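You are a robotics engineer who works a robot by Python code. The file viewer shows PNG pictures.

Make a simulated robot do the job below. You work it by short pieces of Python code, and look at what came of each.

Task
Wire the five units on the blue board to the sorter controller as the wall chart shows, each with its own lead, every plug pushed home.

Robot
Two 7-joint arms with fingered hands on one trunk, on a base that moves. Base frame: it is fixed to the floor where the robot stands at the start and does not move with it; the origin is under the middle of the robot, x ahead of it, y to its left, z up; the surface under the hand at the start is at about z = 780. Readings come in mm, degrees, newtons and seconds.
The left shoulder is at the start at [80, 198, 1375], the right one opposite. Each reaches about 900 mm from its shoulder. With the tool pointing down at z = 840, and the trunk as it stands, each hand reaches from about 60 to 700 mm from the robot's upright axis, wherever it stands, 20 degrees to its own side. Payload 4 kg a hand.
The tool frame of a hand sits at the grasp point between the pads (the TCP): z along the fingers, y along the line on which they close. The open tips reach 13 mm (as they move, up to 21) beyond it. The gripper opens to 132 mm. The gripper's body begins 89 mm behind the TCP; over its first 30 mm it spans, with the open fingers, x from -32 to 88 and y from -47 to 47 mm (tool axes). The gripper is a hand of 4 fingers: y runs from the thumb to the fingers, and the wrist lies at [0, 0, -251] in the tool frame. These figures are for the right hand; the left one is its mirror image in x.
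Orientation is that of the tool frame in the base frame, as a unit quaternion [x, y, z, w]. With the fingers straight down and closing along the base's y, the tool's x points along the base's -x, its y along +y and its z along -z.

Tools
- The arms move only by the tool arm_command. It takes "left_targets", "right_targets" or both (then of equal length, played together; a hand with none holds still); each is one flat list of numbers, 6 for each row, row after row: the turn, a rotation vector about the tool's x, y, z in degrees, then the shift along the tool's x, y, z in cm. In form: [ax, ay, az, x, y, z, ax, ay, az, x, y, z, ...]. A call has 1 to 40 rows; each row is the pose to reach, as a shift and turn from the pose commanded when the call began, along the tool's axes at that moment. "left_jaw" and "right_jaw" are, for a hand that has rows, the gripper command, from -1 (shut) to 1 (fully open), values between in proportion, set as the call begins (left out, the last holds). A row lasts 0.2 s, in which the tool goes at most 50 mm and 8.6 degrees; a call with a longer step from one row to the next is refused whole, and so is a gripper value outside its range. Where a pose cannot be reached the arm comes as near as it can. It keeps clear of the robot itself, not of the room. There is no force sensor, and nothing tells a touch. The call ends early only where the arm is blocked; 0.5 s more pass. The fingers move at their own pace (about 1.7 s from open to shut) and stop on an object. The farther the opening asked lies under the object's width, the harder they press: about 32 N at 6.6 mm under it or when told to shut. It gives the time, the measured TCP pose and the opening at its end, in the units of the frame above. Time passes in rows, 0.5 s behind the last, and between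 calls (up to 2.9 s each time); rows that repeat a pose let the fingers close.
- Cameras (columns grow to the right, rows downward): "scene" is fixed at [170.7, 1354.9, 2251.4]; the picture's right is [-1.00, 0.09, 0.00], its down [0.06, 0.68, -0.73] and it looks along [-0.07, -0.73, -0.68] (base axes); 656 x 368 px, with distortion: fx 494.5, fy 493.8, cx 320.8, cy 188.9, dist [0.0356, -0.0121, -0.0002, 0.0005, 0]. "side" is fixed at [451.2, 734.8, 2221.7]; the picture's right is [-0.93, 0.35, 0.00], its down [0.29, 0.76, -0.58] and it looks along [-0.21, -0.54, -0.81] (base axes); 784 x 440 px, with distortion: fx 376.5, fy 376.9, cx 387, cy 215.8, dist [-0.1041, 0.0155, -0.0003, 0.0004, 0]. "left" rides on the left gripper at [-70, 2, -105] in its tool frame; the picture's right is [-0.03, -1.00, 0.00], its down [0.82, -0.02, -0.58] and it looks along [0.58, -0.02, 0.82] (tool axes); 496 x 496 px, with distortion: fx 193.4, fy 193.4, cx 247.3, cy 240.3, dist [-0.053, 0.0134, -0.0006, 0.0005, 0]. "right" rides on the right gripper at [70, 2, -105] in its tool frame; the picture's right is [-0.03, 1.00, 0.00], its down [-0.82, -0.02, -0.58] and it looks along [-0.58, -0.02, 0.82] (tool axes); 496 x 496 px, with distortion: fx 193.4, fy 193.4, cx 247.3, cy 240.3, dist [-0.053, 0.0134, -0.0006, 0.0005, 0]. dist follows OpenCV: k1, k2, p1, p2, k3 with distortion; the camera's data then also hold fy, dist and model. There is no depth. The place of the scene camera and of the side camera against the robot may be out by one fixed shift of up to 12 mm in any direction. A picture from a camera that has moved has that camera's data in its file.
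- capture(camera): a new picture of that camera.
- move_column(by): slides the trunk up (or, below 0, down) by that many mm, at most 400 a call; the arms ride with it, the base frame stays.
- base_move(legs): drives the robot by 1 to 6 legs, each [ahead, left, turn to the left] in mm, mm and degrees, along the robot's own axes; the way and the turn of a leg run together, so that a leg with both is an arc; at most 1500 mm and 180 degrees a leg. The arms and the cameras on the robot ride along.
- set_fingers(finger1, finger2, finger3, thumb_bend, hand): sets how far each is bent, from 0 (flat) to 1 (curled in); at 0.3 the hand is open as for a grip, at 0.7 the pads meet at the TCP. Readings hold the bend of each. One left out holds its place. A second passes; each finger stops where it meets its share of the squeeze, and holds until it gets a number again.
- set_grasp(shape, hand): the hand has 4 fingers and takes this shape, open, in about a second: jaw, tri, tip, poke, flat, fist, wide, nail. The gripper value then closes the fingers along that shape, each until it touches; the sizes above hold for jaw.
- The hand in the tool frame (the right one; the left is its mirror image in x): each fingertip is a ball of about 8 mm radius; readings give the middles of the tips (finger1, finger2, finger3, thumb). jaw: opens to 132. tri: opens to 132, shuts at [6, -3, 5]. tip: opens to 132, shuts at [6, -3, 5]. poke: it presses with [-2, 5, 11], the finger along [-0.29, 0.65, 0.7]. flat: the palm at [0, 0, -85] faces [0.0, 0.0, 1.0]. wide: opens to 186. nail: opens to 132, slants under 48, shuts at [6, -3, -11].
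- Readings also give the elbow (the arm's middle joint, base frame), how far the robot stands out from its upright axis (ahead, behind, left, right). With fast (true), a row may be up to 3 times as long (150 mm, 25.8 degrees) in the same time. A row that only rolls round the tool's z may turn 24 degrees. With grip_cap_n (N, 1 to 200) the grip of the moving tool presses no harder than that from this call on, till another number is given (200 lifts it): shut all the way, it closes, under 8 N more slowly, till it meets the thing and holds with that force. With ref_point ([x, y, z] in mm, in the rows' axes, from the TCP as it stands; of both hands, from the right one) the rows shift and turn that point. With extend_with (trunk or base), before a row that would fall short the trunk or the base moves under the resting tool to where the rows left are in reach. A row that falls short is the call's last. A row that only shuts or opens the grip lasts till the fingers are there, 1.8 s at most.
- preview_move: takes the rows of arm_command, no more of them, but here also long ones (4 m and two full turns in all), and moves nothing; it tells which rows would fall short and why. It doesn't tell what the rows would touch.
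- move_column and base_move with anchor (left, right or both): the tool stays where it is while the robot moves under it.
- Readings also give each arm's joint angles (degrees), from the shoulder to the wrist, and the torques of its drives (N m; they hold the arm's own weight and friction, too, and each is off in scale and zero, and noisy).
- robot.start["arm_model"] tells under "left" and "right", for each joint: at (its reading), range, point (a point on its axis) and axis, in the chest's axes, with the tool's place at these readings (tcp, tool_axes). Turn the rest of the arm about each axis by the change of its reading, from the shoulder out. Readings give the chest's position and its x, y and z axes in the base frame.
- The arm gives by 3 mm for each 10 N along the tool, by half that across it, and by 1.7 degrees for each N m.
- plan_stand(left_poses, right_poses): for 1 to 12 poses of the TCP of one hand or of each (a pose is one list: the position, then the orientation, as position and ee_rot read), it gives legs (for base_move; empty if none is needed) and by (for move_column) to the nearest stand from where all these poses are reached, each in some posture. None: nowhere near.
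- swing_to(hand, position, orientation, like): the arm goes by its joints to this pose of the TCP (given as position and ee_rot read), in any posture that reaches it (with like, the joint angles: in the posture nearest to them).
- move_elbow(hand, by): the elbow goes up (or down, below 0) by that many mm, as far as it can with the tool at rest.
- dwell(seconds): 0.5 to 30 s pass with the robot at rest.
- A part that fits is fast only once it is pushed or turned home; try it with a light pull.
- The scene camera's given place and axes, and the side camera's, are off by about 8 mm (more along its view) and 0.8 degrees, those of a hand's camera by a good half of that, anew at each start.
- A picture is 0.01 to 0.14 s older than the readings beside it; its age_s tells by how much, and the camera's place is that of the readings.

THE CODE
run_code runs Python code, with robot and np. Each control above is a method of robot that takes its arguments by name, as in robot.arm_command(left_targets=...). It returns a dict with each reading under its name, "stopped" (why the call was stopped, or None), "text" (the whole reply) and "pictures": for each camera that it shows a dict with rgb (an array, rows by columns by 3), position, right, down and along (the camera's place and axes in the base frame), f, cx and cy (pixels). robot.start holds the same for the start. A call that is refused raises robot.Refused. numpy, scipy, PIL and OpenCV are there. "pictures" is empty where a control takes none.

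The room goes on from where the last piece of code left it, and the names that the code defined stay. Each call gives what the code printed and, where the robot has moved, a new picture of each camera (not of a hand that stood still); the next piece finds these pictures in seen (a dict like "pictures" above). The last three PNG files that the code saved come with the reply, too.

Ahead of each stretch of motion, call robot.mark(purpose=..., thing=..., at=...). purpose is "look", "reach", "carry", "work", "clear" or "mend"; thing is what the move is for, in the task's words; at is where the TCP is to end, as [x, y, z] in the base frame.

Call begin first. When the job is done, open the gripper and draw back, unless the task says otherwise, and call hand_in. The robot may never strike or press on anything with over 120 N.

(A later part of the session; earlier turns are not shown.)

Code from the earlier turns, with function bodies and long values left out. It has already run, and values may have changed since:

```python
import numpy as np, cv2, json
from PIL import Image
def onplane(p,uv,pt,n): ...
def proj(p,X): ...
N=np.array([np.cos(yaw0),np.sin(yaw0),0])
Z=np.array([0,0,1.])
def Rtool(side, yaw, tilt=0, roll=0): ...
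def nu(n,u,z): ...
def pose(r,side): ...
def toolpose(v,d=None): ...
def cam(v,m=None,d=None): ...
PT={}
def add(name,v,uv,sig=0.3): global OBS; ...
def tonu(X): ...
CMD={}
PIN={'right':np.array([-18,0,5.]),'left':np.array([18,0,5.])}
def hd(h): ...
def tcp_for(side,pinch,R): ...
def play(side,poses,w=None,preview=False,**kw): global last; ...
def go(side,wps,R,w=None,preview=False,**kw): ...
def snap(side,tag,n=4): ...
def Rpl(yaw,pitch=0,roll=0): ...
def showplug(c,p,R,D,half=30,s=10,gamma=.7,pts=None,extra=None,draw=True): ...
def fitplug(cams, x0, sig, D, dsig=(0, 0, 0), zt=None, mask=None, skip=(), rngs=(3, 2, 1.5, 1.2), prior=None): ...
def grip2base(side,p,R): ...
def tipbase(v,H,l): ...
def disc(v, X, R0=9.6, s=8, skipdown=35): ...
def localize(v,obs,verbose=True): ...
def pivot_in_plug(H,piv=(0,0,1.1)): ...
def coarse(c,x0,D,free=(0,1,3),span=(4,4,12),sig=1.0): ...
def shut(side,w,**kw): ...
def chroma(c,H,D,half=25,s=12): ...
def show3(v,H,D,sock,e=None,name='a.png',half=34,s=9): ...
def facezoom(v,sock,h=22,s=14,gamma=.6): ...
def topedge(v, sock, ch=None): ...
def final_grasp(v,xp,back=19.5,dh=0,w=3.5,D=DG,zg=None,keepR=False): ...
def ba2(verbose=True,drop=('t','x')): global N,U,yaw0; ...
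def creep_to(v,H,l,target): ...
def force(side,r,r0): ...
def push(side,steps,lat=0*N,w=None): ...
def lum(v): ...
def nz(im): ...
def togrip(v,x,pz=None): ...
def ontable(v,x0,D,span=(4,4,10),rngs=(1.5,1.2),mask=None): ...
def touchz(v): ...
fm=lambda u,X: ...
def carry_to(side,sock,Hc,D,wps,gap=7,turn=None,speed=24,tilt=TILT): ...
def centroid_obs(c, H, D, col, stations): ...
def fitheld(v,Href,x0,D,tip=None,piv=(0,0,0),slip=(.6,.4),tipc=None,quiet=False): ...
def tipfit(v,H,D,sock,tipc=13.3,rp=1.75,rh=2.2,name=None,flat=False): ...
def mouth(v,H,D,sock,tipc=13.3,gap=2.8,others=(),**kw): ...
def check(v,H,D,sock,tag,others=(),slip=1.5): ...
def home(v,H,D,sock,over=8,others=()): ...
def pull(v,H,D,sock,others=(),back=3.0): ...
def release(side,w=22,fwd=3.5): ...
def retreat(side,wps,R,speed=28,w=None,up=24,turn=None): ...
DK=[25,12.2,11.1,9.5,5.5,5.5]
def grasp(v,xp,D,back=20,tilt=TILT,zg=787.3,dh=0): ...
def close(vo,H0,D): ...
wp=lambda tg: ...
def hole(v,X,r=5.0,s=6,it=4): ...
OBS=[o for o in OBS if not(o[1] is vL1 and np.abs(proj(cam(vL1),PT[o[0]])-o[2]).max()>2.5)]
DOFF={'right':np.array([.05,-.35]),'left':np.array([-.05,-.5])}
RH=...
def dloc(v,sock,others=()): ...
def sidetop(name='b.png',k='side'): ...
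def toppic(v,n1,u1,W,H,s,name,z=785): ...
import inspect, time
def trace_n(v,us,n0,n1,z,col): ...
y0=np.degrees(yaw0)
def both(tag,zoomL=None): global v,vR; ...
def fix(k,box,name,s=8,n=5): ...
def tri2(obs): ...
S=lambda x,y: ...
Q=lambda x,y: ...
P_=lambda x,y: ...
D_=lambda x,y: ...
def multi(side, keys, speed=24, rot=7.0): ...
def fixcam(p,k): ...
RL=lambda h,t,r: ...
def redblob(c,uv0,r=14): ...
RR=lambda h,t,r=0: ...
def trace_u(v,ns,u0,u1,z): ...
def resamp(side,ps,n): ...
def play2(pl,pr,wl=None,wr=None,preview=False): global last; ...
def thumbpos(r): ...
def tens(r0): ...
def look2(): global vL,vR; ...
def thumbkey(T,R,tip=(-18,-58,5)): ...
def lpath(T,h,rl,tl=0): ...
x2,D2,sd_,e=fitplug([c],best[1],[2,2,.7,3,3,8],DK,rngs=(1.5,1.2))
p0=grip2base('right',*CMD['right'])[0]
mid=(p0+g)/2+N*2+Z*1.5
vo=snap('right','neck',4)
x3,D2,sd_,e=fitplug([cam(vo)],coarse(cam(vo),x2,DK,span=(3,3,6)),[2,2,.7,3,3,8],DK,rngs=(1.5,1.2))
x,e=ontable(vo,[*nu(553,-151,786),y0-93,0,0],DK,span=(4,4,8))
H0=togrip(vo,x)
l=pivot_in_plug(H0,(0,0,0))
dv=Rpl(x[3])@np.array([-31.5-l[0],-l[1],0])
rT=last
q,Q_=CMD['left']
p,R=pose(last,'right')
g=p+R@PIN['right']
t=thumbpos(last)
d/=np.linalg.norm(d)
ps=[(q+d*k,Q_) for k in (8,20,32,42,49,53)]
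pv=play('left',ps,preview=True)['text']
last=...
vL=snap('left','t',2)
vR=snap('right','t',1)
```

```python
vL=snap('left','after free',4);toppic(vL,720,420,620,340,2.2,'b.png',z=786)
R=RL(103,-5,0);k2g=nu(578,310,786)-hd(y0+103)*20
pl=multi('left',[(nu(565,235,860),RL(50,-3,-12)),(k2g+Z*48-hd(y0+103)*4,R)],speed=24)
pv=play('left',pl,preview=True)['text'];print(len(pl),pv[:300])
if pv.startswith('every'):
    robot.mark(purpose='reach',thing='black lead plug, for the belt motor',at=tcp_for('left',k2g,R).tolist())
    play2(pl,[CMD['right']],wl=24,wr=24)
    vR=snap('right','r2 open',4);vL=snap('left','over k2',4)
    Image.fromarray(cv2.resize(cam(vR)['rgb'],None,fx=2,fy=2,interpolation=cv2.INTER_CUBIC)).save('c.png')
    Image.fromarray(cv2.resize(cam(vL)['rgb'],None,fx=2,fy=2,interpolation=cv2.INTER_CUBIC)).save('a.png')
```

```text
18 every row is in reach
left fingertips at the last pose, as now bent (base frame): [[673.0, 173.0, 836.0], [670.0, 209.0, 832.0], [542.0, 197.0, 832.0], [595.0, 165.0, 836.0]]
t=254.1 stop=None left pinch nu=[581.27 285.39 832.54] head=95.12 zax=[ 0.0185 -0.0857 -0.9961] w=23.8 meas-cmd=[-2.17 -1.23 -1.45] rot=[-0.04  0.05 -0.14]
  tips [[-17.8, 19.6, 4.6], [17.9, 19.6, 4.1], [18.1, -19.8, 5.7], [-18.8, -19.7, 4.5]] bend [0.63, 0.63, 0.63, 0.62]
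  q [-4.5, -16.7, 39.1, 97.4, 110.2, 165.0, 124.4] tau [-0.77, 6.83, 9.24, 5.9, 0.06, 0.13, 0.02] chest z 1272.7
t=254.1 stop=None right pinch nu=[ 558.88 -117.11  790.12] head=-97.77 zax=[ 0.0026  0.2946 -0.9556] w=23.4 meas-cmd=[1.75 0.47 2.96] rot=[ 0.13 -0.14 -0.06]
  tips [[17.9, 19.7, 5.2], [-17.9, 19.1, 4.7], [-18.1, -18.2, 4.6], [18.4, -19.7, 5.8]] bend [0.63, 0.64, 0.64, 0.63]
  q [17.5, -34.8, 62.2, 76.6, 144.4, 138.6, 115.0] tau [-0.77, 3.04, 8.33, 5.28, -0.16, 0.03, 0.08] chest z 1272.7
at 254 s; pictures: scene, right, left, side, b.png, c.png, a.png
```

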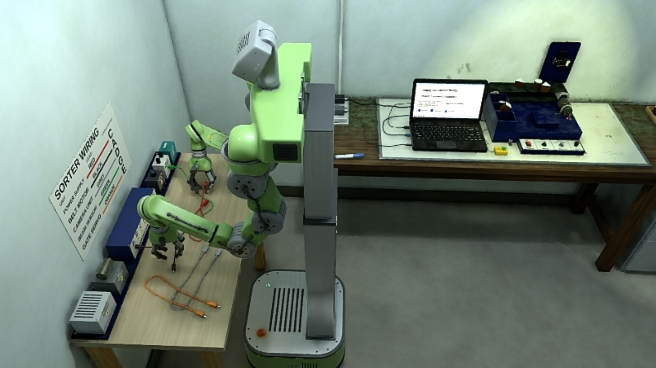

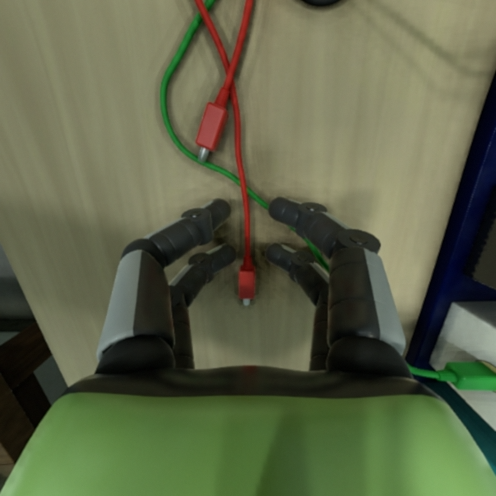

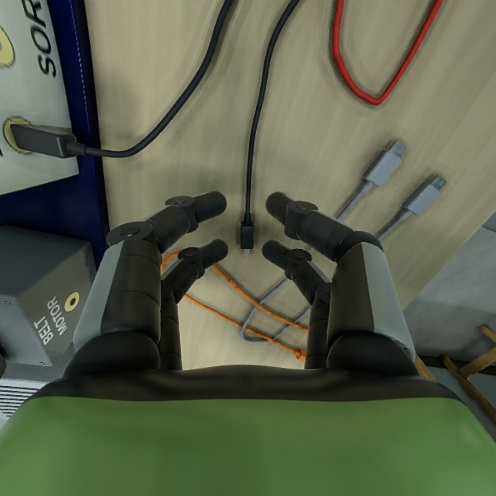

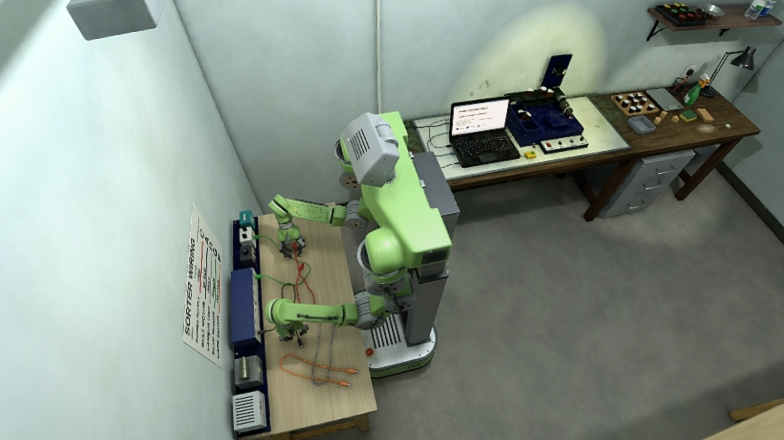

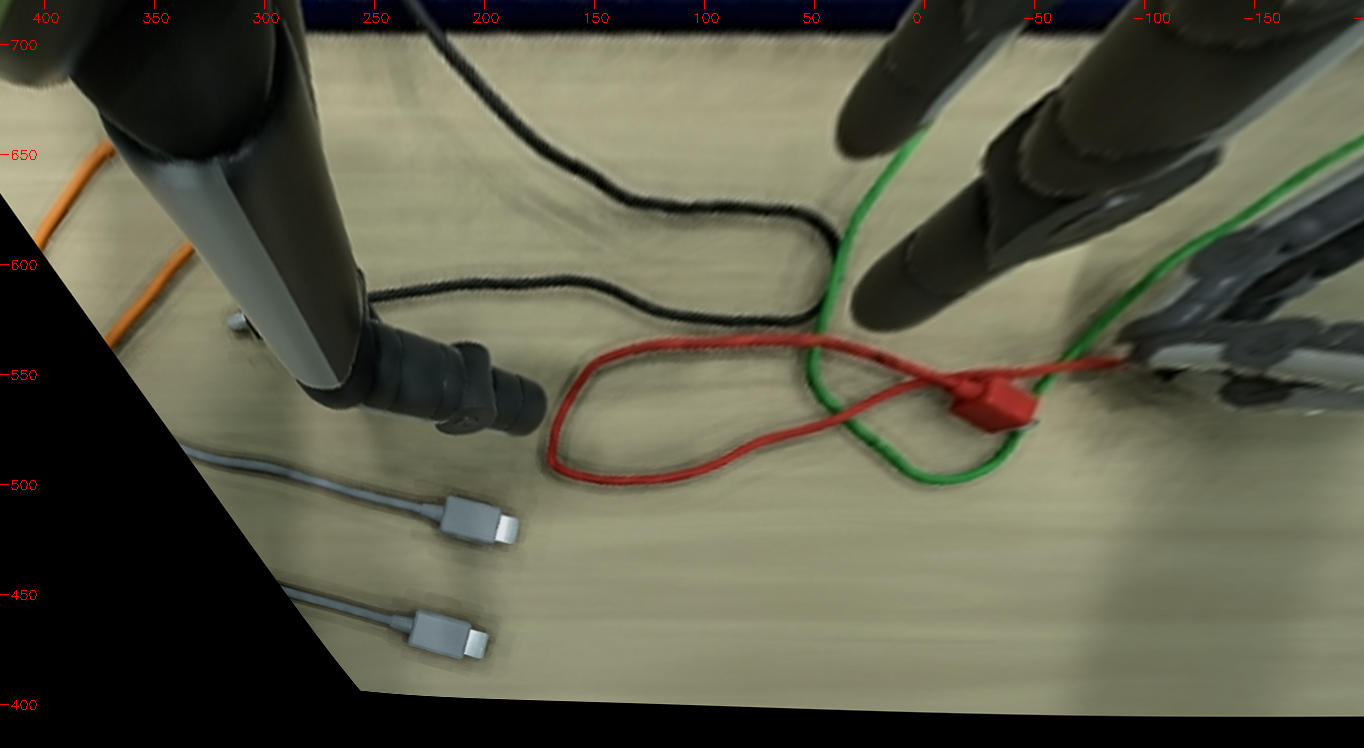

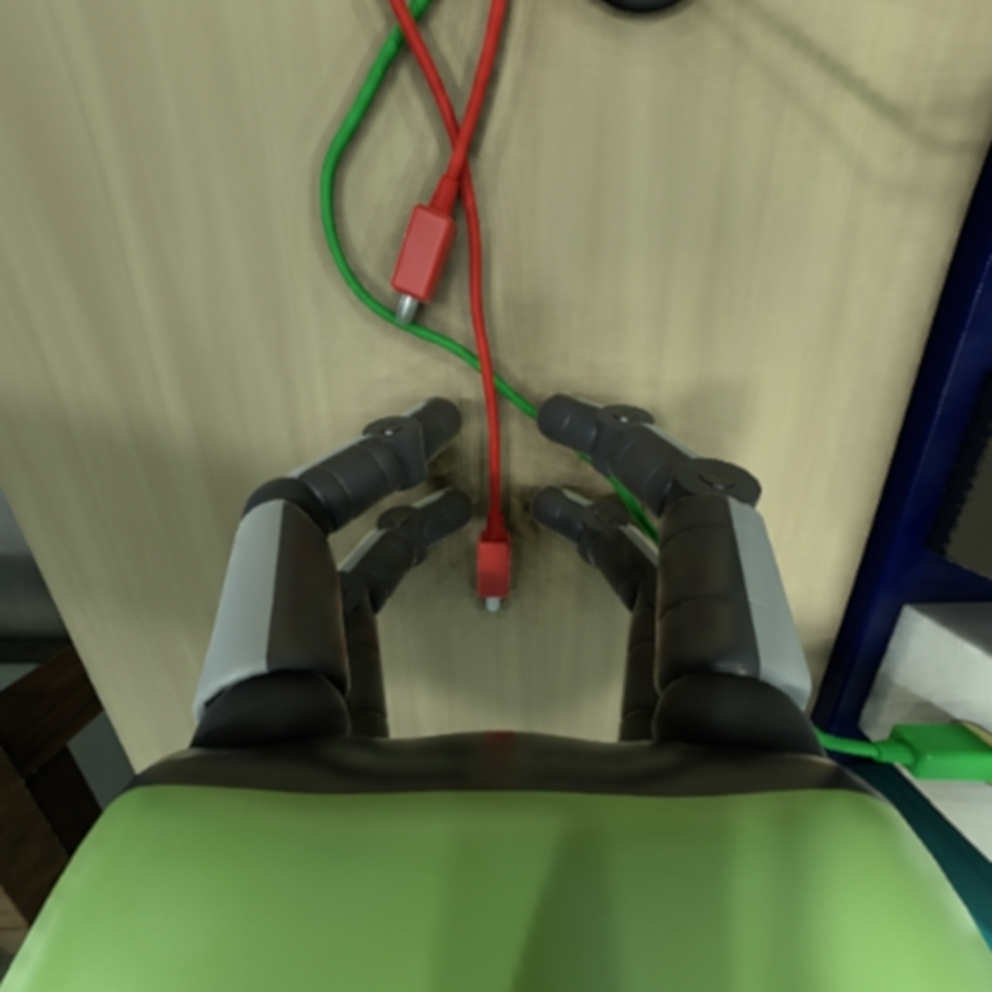

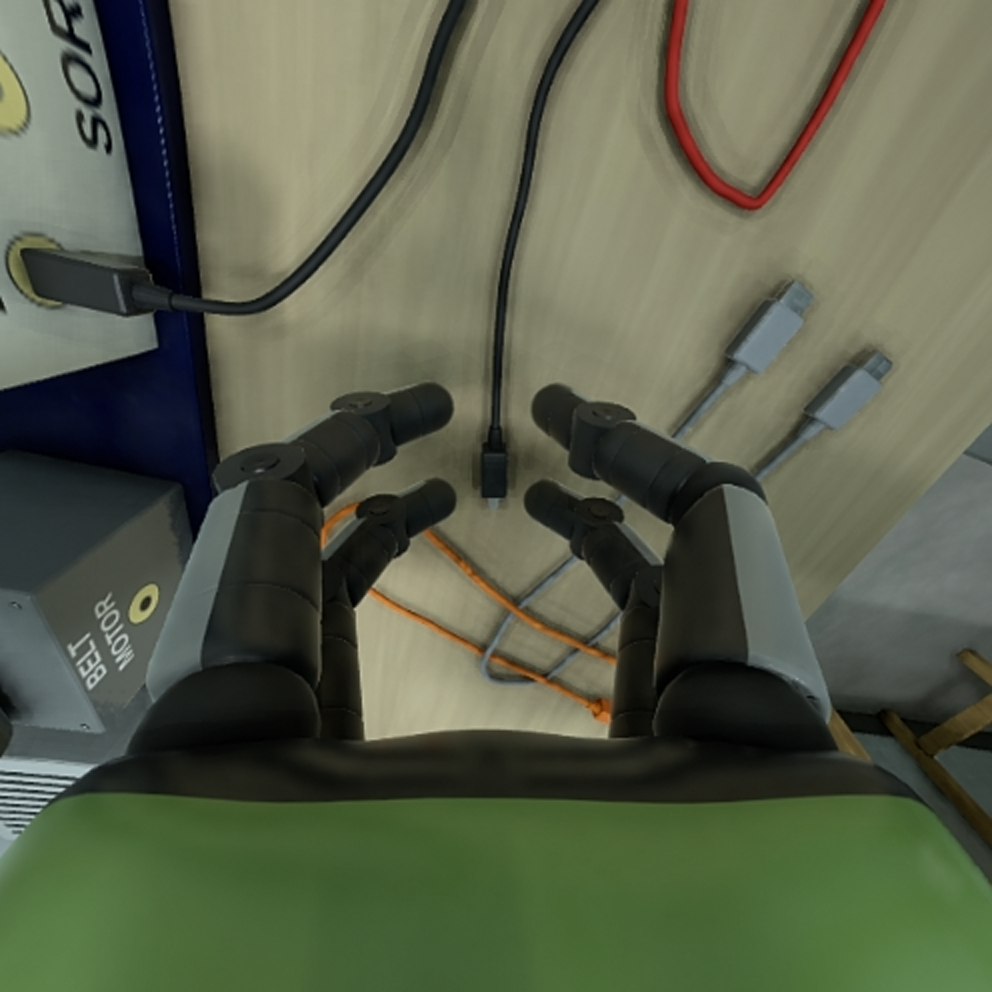

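```python
CUR='black';THING='black lead plug, to the belt motor'
x,e=ontable(vL,[*nu(577,309,786),y0+103,0,0],DK);print(tonu(x[:3]).round(1),x[3:].round(1))
Image.fromarray(showplug(cam(vL),x[:3],Rpl(*x[3:]),DK,55,7,pts=e)).save('c.png')
vk2hover=vL
print(tonu(PT['belt']),[ (k,RH[k]) for k in RH],DOFF)
vo,H0=grasp(vL,x,DK,back=20,tilt=-7,zg=787.3)
```

```text
[574.9 308.8 786.2] [96.8 -0.1 -0. ]
[725.47775591 382.87893213 829.23778276] [('A', 6), ('B', 6), ('C', 6), ('D', 8), ('E', 5), ('F', 5), ('G', 5), ('cam', 8), ('beam', 5), ('servo', 5), ('belt', 6), ('pw', 6)] {'right': array([ 0.05, -0.35]), 'left': array([-0.05, -0.5 ])}
t=255.6 stop=None left pinch nu=[579.77 289.35 790.27] head=96.73 zax=[ 0.0328 -0.1158 -0.9927] w=24.3 meas-cmd=[-0.23 -0.09  2.94] rot=[ 0.12 -0.13 -0.05]
  tips [[-17.8, 19.6, 4.6], [17.9, 19.6, 4.1], [18.4, -19.3, 4.9], [-18.8, -19.7, 4.5]] bend [0.63, 0.63, 0.63, 0.62]
  q [-2.4, -12.2, 24.0, 102.9, 127.3, 147.5, 139.5] tau [-1.27, 4.76, 6.62, 3.9, 0.02, 0.23, -0.02] chest z 1272.9
F [-0.3 -0.4 -6.6]
pinch z 789.78
open [20.29 -0.19 -1.13 -1.45  6.72  0.36] pivot [-20.02  -0.3    3.5 ]
at 256 s; pictures: scene, left, side, c.png, a.png
```

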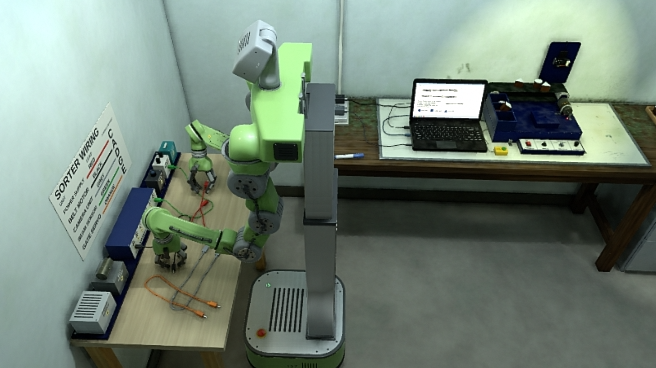

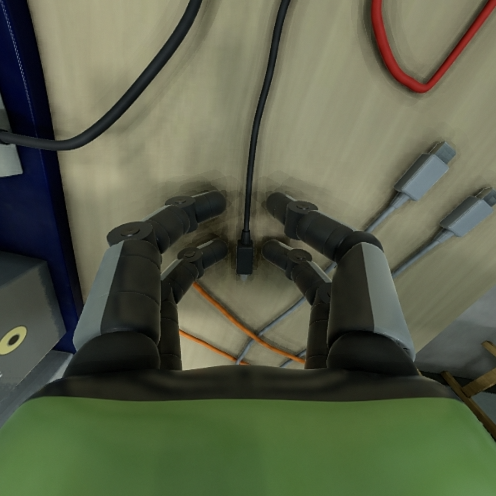

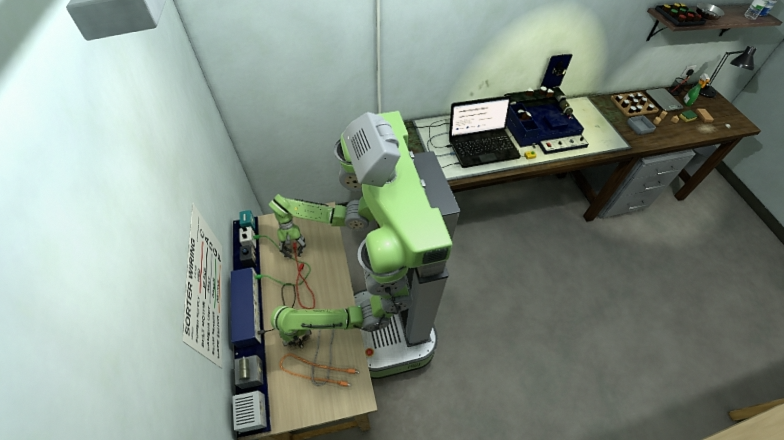

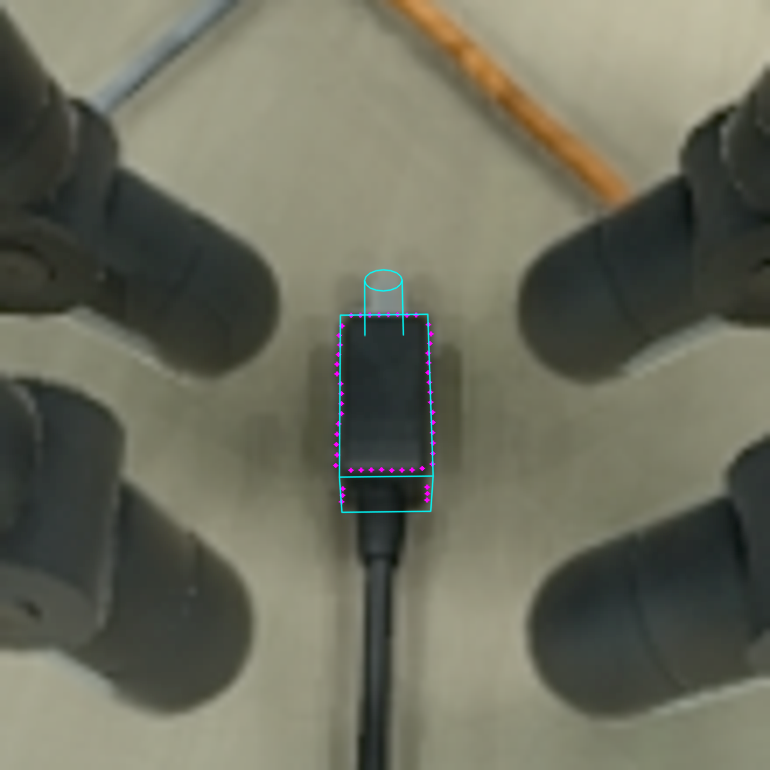

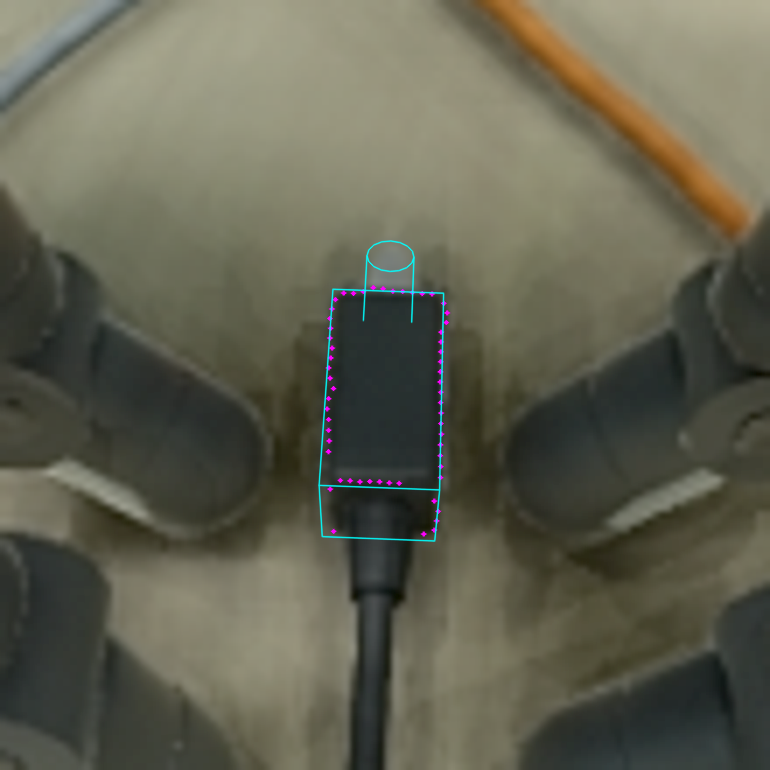

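```python
v,Hc=close(vo,H0,DK)
assert abs(Hc[1])<3 and abs(Hc[3])<5
wps=lambda tg:[nu(582,296,812),nu(600,360,826),tg-N*45]
R=Rtool('left',y0,-7);Rg=R@Rtool('left',0).T
tg=PT['belt']-N*8-Rg@(np.array([Hc[0],0,Hc[2]])+Rpl(0,Hc[4])[:,0]*DK[3])
pv=go('left',wps(tg)+[tg],R,speed=24,preview=True)['text'];print(pv[:200])
if pv.startswith('every'):
    carry_to('left','belt',Hc,DK,wps,gap=8,tilt=-7)
    v=snap('left','belt gap',6);vbelt=v
    H1,e=fitheld(v,Hc,Hc,DK,slip=(1,.4));show3(v,H1,DK,'belt',e)
    print(tonu(tipbase(v,H1,9.5)-PT['belt']).round(2))
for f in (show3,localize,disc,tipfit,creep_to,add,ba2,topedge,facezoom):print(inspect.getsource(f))
```

```text
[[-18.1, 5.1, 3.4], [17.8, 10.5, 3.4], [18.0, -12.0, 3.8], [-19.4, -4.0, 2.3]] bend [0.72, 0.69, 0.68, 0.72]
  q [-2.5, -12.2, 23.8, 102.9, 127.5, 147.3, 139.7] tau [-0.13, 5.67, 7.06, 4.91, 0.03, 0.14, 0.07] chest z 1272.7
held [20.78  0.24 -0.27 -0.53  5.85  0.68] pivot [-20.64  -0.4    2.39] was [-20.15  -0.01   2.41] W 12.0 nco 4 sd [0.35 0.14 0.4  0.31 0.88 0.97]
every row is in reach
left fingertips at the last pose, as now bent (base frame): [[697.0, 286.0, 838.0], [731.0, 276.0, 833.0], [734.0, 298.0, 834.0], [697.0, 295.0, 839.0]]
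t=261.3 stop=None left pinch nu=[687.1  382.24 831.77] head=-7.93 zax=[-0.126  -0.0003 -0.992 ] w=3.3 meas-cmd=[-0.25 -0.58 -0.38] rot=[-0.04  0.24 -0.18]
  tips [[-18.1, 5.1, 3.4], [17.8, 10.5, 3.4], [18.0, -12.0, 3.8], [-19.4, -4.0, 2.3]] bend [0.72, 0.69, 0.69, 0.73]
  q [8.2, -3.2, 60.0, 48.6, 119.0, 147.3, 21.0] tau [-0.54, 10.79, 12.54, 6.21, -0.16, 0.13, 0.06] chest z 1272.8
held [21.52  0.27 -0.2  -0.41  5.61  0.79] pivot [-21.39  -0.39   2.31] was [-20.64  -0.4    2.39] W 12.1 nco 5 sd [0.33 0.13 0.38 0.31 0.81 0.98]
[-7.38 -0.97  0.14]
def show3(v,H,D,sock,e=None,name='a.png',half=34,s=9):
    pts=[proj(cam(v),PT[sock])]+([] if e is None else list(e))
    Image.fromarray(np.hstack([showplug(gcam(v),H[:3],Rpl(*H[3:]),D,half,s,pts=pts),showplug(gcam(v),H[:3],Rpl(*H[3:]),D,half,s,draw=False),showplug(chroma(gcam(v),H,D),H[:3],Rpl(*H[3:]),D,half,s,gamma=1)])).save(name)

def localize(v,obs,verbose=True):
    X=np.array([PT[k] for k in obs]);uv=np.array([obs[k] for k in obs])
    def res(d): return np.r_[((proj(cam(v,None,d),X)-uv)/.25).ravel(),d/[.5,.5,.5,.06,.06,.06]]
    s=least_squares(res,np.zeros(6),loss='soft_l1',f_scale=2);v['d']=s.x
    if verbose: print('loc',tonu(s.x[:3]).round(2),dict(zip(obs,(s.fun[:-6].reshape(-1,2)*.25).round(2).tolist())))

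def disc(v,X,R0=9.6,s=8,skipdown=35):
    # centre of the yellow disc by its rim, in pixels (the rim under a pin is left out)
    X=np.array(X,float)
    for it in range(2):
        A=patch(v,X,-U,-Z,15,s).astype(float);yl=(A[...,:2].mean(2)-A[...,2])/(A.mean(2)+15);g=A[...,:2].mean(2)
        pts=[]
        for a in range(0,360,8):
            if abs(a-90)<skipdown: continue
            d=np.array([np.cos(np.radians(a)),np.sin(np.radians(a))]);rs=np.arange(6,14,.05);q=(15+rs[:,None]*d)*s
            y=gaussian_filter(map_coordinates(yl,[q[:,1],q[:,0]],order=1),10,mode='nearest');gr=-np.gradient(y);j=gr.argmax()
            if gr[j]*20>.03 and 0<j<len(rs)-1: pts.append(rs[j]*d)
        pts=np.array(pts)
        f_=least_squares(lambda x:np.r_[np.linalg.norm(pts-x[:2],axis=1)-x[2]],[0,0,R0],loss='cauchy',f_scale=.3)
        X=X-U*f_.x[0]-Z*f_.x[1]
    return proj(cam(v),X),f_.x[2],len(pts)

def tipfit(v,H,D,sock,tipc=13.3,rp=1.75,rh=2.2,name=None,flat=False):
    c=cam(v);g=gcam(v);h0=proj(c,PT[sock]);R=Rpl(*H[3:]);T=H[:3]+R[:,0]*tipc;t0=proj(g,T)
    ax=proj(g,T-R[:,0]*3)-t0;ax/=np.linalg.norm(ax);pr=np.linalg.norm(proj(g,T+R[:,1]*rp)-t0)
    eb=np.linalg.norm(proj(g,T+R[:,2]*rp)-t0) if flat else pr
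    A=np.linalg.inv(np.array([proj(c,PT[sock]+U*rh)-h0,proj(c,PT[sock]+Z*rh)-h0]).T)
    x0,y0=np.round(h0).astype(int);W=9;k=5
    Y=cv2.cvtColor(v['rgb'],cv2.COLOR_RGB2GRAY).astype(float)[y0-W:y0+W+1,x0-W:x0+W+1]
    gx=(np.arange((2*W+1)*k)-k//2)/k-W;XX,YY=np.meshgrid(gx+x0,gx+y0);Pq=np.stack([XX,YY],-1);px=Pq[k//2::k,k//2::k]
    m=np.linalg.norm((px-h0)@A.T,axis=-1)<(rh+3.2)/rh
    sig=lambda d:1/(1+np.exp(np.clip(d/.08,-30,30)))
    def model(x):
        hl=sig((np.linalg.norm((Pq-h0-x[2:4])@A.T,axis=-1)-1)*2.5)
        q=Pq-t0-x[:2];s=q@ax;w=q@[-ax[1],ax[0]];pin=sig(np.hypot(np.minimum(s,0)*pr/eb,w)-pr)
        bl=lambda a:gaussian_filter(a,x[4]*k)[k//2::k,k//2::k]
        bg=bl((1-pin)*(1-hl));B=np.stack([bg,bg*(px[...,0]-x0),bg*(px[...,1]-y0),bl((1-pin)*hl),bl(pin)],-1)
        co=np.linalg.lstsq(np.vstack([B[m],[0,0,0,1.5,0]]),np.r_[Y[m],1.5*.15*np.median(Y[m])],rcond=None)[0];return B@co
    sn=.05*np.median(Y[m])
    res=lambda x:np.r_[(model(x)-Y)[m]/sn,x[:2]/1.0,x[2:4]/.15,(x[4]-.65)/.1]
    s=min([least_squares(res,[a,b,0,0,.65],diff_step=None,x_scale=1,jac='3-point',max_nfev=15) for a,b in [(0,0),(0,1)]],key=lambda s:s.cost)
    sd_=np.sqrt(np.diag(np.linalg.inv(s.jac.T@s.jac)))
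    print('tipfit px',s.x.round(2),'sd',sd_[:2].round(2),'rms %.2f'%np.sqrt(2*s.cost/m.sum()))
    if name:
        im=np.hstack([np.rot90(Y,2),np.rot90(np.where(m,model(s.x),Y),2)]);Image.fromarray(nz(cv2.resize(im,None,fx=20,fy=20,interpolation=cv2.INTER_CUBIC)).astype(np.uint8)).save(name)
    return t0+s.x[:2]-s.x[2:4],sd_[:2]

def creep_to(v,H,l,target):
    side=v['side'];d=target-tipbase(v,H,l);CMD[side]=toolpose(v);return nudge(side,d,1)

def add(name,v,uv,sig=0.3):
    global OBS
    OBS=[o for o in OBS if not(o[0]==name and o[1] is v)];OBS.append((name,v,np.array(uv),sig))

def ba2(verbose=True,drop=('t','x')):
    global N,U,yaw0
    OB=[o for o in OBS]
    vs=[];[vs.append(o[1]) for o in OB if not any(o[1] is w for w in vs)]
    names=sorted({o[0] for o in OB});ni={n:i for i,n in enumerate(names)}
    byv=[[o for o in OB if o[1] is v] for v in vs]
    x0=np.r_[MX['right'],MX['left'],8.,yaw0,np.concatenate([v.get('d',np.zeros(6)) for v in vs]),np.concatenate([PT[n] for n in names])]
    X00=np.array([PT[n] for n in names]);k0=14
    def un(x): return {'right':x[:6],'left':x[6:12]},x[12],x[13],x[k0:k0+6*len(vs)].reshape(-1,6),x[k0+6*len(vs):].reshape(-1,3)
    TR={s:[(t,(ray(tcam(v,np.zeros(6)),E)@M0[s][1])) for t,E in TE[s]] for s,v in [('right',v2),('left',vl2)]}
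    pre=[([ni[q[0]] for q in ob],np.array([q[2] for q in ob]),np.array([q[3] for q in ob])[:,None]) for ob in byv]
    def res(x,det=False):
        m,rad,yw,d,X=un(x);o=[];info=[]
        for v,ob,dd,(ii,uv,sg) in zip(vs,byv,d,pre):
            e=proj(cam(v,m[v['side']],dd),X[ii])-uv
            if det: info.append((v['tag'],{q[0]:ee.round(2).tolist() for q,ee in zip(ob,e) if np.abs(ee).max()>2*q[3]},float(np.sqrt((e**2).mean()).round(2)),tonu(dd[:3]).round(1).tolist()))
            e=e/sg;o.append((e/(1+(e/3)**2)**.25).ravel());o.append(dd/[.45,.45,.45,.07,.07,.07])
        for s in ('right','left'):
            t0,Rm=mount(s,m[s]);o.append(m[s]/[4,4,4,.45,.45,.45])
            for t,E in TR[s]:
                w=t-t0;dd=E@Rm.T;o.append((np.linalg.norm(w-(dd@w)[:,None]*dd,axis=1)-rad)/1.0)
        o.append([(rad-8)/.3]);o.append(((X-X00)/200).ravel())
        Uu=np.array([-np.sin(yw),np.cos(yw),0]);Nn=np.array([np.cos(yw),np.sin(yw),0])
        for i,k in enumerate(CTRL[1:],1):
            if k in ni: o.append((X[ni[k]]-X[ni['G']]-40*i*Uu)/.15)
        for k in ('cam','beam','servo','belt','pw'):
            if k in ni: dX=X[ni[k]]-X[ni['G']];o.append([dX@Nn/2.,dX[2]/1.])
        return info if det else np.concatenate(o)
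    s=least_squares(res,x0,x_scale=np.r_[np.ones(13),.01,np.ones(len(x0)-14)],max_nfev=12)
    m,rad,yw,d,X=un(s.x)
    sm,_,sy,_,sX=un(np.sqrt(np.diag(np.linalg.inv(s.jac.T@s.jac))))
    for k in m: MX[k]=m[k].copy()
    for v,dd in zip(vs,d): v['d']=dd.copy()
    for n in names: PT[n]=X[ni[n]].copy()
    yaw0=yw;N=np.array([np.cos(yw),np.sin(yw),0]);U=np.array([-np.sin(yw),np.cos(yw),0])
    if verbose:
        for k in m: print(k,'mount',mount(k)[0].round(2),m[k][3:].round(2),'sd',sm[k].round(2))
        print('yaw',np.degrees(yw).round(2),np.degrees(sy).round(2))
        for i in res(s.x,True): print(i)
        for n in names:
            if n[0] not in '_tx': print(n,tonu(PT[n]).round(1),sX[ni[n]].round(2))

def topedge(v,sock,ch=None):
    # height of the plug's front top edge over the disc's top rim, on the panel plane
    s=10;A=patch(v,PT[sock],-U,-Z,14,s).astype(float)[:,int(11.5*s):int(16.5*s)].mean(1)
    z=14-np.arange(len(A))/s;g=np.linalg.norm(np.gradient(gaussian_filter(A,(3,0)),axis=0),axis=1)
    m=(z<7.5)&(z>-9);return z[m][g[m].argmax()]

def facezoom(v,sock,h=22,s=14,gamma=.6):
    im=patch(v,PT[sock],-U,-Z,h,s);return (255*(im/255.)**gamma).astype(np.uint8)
at 261 s; pictures: scene, left, side, b.png, a.png
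```

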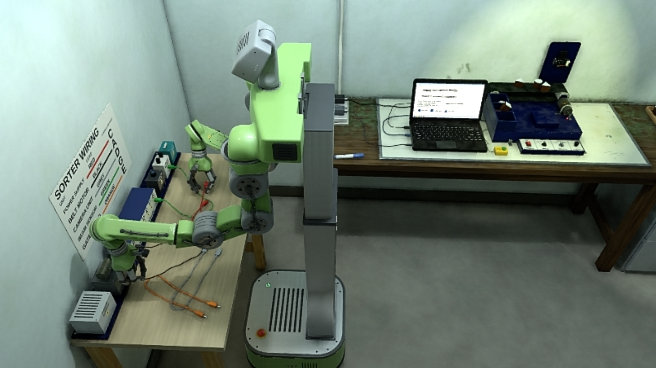

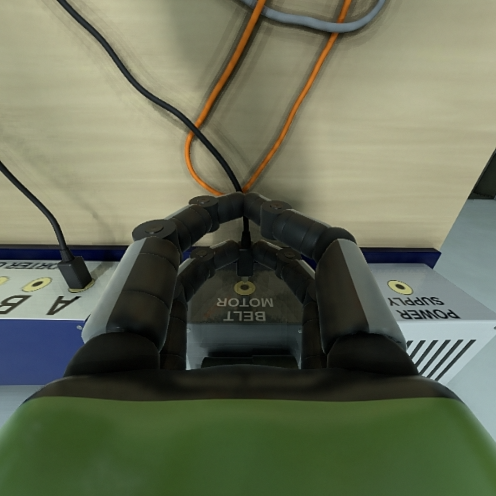

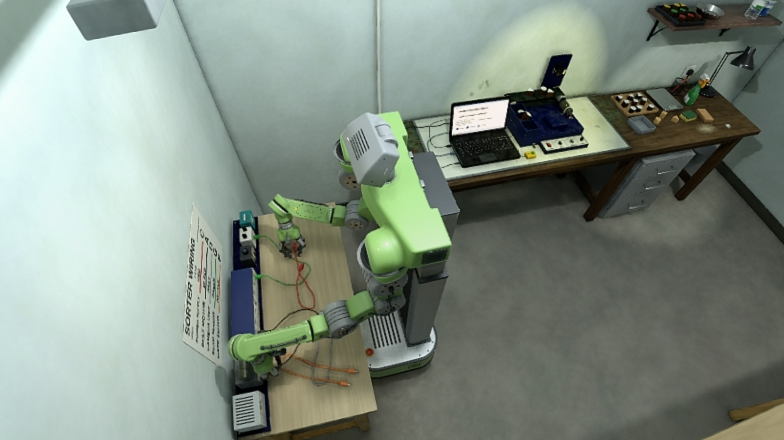

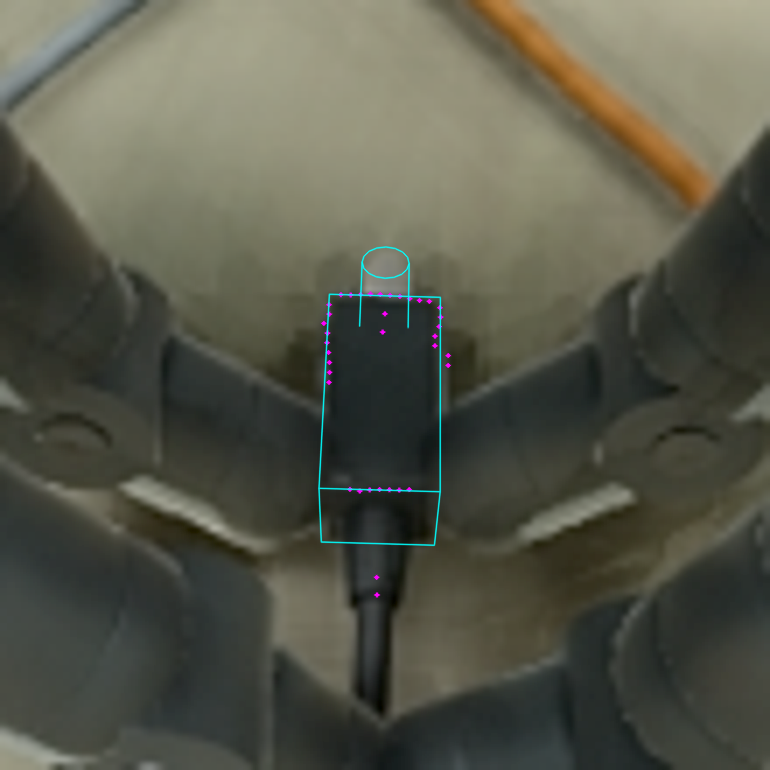

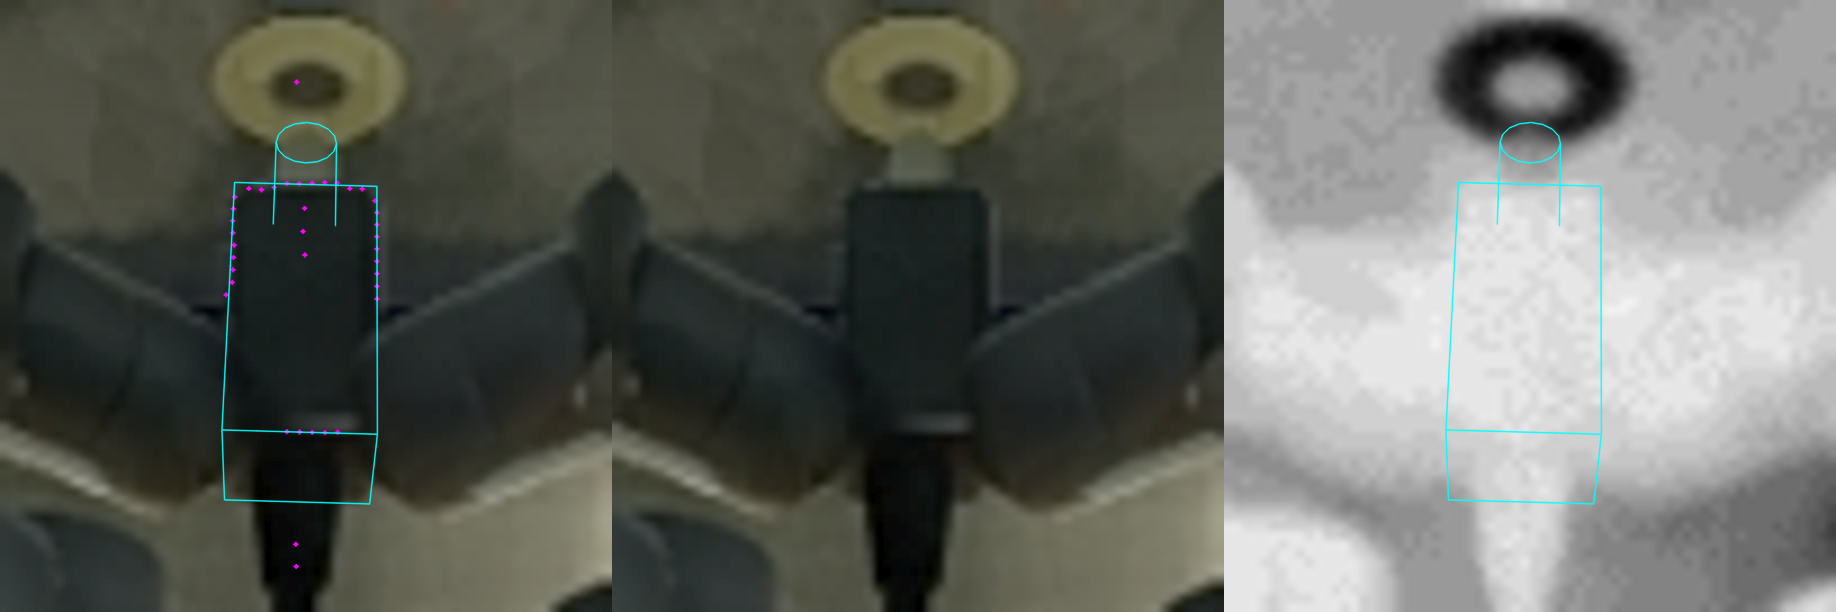

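```python
print([(o[0],o[1]['tag']) for o in OBS if o[0] in('belt','pw','servo','cam')])
if 'pw' not in PT:
    c=cam(vbelt);X=onplane(c,np.array([400.,287.]),PT['belt'],N);print(tonu(X));PT['pw']=X
for k in ('belt','pw','B'):
    uv=hole(vbelt,PT[k],r=RH[k]);print(k,uv.round(2),proj(cam(vbelt),PT[k]).round(2));add(k,vbelt,uv,.3 if k!='B' else .5)
uv=hole(vk2hover,PT['belt'],r=6);print(uv.round(2),proj(cam(vk2hover),PT['belt']).round(2));add('belt',vk2hover,uv,.4)
Image.fromarray(np.hstack([facezoom(vbelt,k,18,10) for k in ('belt','pw','B')]+[facezoom(vk2hover,'belt',18,10)])).save('a.png')
t0=time.time();ba2();print(time.time()-t0)
```

```text
[('cam', 'start'), ('cam', 'base'), ('cam', 'low'), ('servo', 'low'), ('cam', 'at g2'), ('cam', 'g2 regrip'), ('cam', 'g2 down'), ('belt', 'k1 pre'), ('belt', 'low'), ('cam', 'over heap')]
[725.47775591 517.76701574 828.89711202]
belt [244.19 286.69] [245.54 287.39]
pw [399.54 286.23] [400. 287.]
B [ 37.13 283.36] [ 38.02 283.16]
[ 72.39 301.22] [ 71.71 302.07]
right mount [  74.47    0.98 -108.57] [0.52 0.03 0.13] sd [0.3  0.26 0.55 0.06 0.08 0.06]
left mount [ -68.98   -0.3  -106.27] [-0.01 -0.23  0.34] sd [0.46 0.41 0.6  0.1  0.2  0.1 ]
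yaw -7.7 0.1
('start', {}, 0.19, [-0.1, 0.1, -0.0])
('base', {}, 0.24, [-0.4, 0.3, 0.2])
('low', {'xa': [-0.47, -1.47], 'xb': [1.01, 1.11]}, 0.31, [0.2, 0.2, 0.4])
('over g2', {}, 0.18, [1.0, -0.1, -0.7])
('at g2', {}, 0.18, [-0.4, -0.4, 0.1])
('g2 pre G', {}, 0.03, [0.0, 0.2, 0.1])
('g2 near G b', {}, 0.2, [-0.5, -0.1, -0.7])
('g2 pre G 3', {}, 0.07, [0.0, -0.1, 0.3])
('g2 released', {}, 0.07, [-0.3, -0.0, -0.2])
('g1 pre', {}, 0.01, [0.0, 0.0, 0.0])
('g2 regrip', {}, 0.09, [-0.2, 0.0, -0.7])
('g2 down', {}, 0.1, [0.3, -0.4, 0.6])
('behind g1', {}, 0.21, [0.5, -0.1, 0.5])
('over k1', {}, 0.07, [-0.1, 0.3, 0.2])
('k1 pre', {}, 0.07, [-0.5, -0.2, -0.0])
('open at plug', {}, 0.07, [0.1, -0.2, -0.2])
('over heap', {}, 0.14, [0.1, 0.2, 0.1])
('belt gap', {}, 0.17, [0.1, 0.2, -0.1])
('over k2', {}, 0.11, [0.0, 0.1, 0.2])
A [725.2 241.8 829.1] [0.35 0.28 0.57]
B [725.3 201.9 829.2] [0.31 0.28 0.57]
C [725.3 161.8 829.2] [0.29 0.28 0.57]
D [725.3 121.8 829.2] [0.28 0.26 0.57]
E [725.3  81.9 829.1] [0.28 0.26 0.56]
F [725.3  41.8 829.1] [0.3  0.25 0.56]
G [725.3   1.9 829.1] [0.33 0.24 0.56]
beam [ 725.8 -198.2  828.7] [0.49 0.5  0.67]
belt [725.  381.4 829.5] [0.57 0.44 0.7 ]
cam [ 725.9 -102.9  828.6] [0.5  0.39 0.63]
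pw [724.9 516.2 829. ] [1.19 1.26 1.08]
servo [ 725.  -291.6  829. ] [1.24 1.8  1.02]
6.651118993759155
at 261 s; pictures: a.png
```

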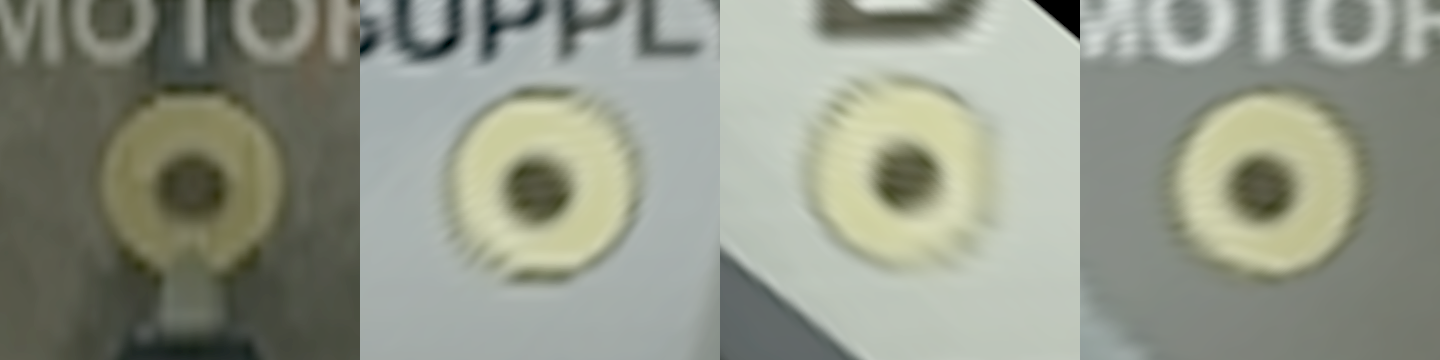

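```python
def mouthK(v,H,D,sock,gap=2.8,others=(),move=True):
    side=v['side']
    if move: creep_to(v,H,9.5,PT[sock]-N*gap)
    v=snap(side,sock+' mouth',6);dloc(v,sock,others)
    H1,e=fitheld(v,H,H,D,slip=(.3,.2),quiet=True);a=tonu(tipbase(v,H1,9.5)-PT[sock])
    uv,sdv=tipfit(v,H1,D,sock,tipc=7.4,rp=2.75,rh=3.15,name='c.png')
    H2,e=fitheld(v,H,H1,D,tip=uv,tipc=7.4,slip=(.3,.2))
    print('tip-sock: rigid',tonu(tipbase(v,H,9.5)-PT[sock]).round(2),'body',a.round(2),'with tip',tonu(tipbase(v,H2,9.5)-PT[sock]).round(2),'seen-cmd',tonu(toolpose(v)[0]-CMD[side][0]).round(2))
    show3(v,H1,D,sock,e);return v,H1
H1,e=fitheld(vbelt,Hc,H1,DK,slip=(.6,.4));print(tonu(tipbase(vbelt,H1,9.5)-PT['belt']).round(2))
robot.mark(purpose='work',thing='black lead plug, push home in the belt motor',at=(CMD['left'][0]+N*17).tolist())
v,H=mouthK(vbelt,H1,DK,'belt',others=('pw','B'))
```

```text
held [21.36  0.33 -0.4  -0.41  4.8   0.82] pivot [-21.25  -0.45   2.2 ] was [-20.64  -0.4    2.39] W 12.1 nco 5 sd [0.31 0.13 0.38 0.3  0.84 0.97]
[-6.64  0.18 -0.52]
t=262.0 stop=None left pinch nu=[692.53 381.21 833.5 ] head=-7.91 zax=[-0.1242  0.0039 -0.9922] w=3.3 meas-cmd=[ 0.97 -0.11  0.51] rot=[ 0.08 -0.09  0.04]
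  tips [[-18.1, 5.1, 3.4], [17.8, 10.5, 3.4], [18.0, -12.0, 3.8], [-19.4, -4.0, 2.3]] bend [0.72, 0.69, 0.69, 0.73]
  q [8.1, -1.8, 59.0, 48.1, 119.4, 147.0, 21.5] tau [-0.24, 11.01, 12.28, 6.26, -0.09, 0.04, 0.05] chest z 1272.8
loc [-0.2  -0.41 -0.17] {'pw': [0.01, -0.28], 'B': [0.01, 0.07], 'belt': [-0.1, 0.12]}
disc r 9.95 n 36
tipfit px [ 0.07  0.36  0.16 -0.13  0.73] sd [0.07 0.07] rms 1.40
held [21.45  0.3   0.54 -0.44  7.28  0.3 ] pivot [-21.34  -0.46   2.18] was [-21.25  -0.45   2.2 ] W 12.1 nco 5 sd [0.2  0.08 0.23 0.21 0.6  0.73]
tip-sock: rigid [-2.2  -0.13  0.18] body [-2.   -0.1   1.03] with tip [-1.99 -0.17  1.51] seen-cmd [ 0.59 -0.13  0.12]
at 262 s; pictures: scene, left, side, c.png, a.png
```

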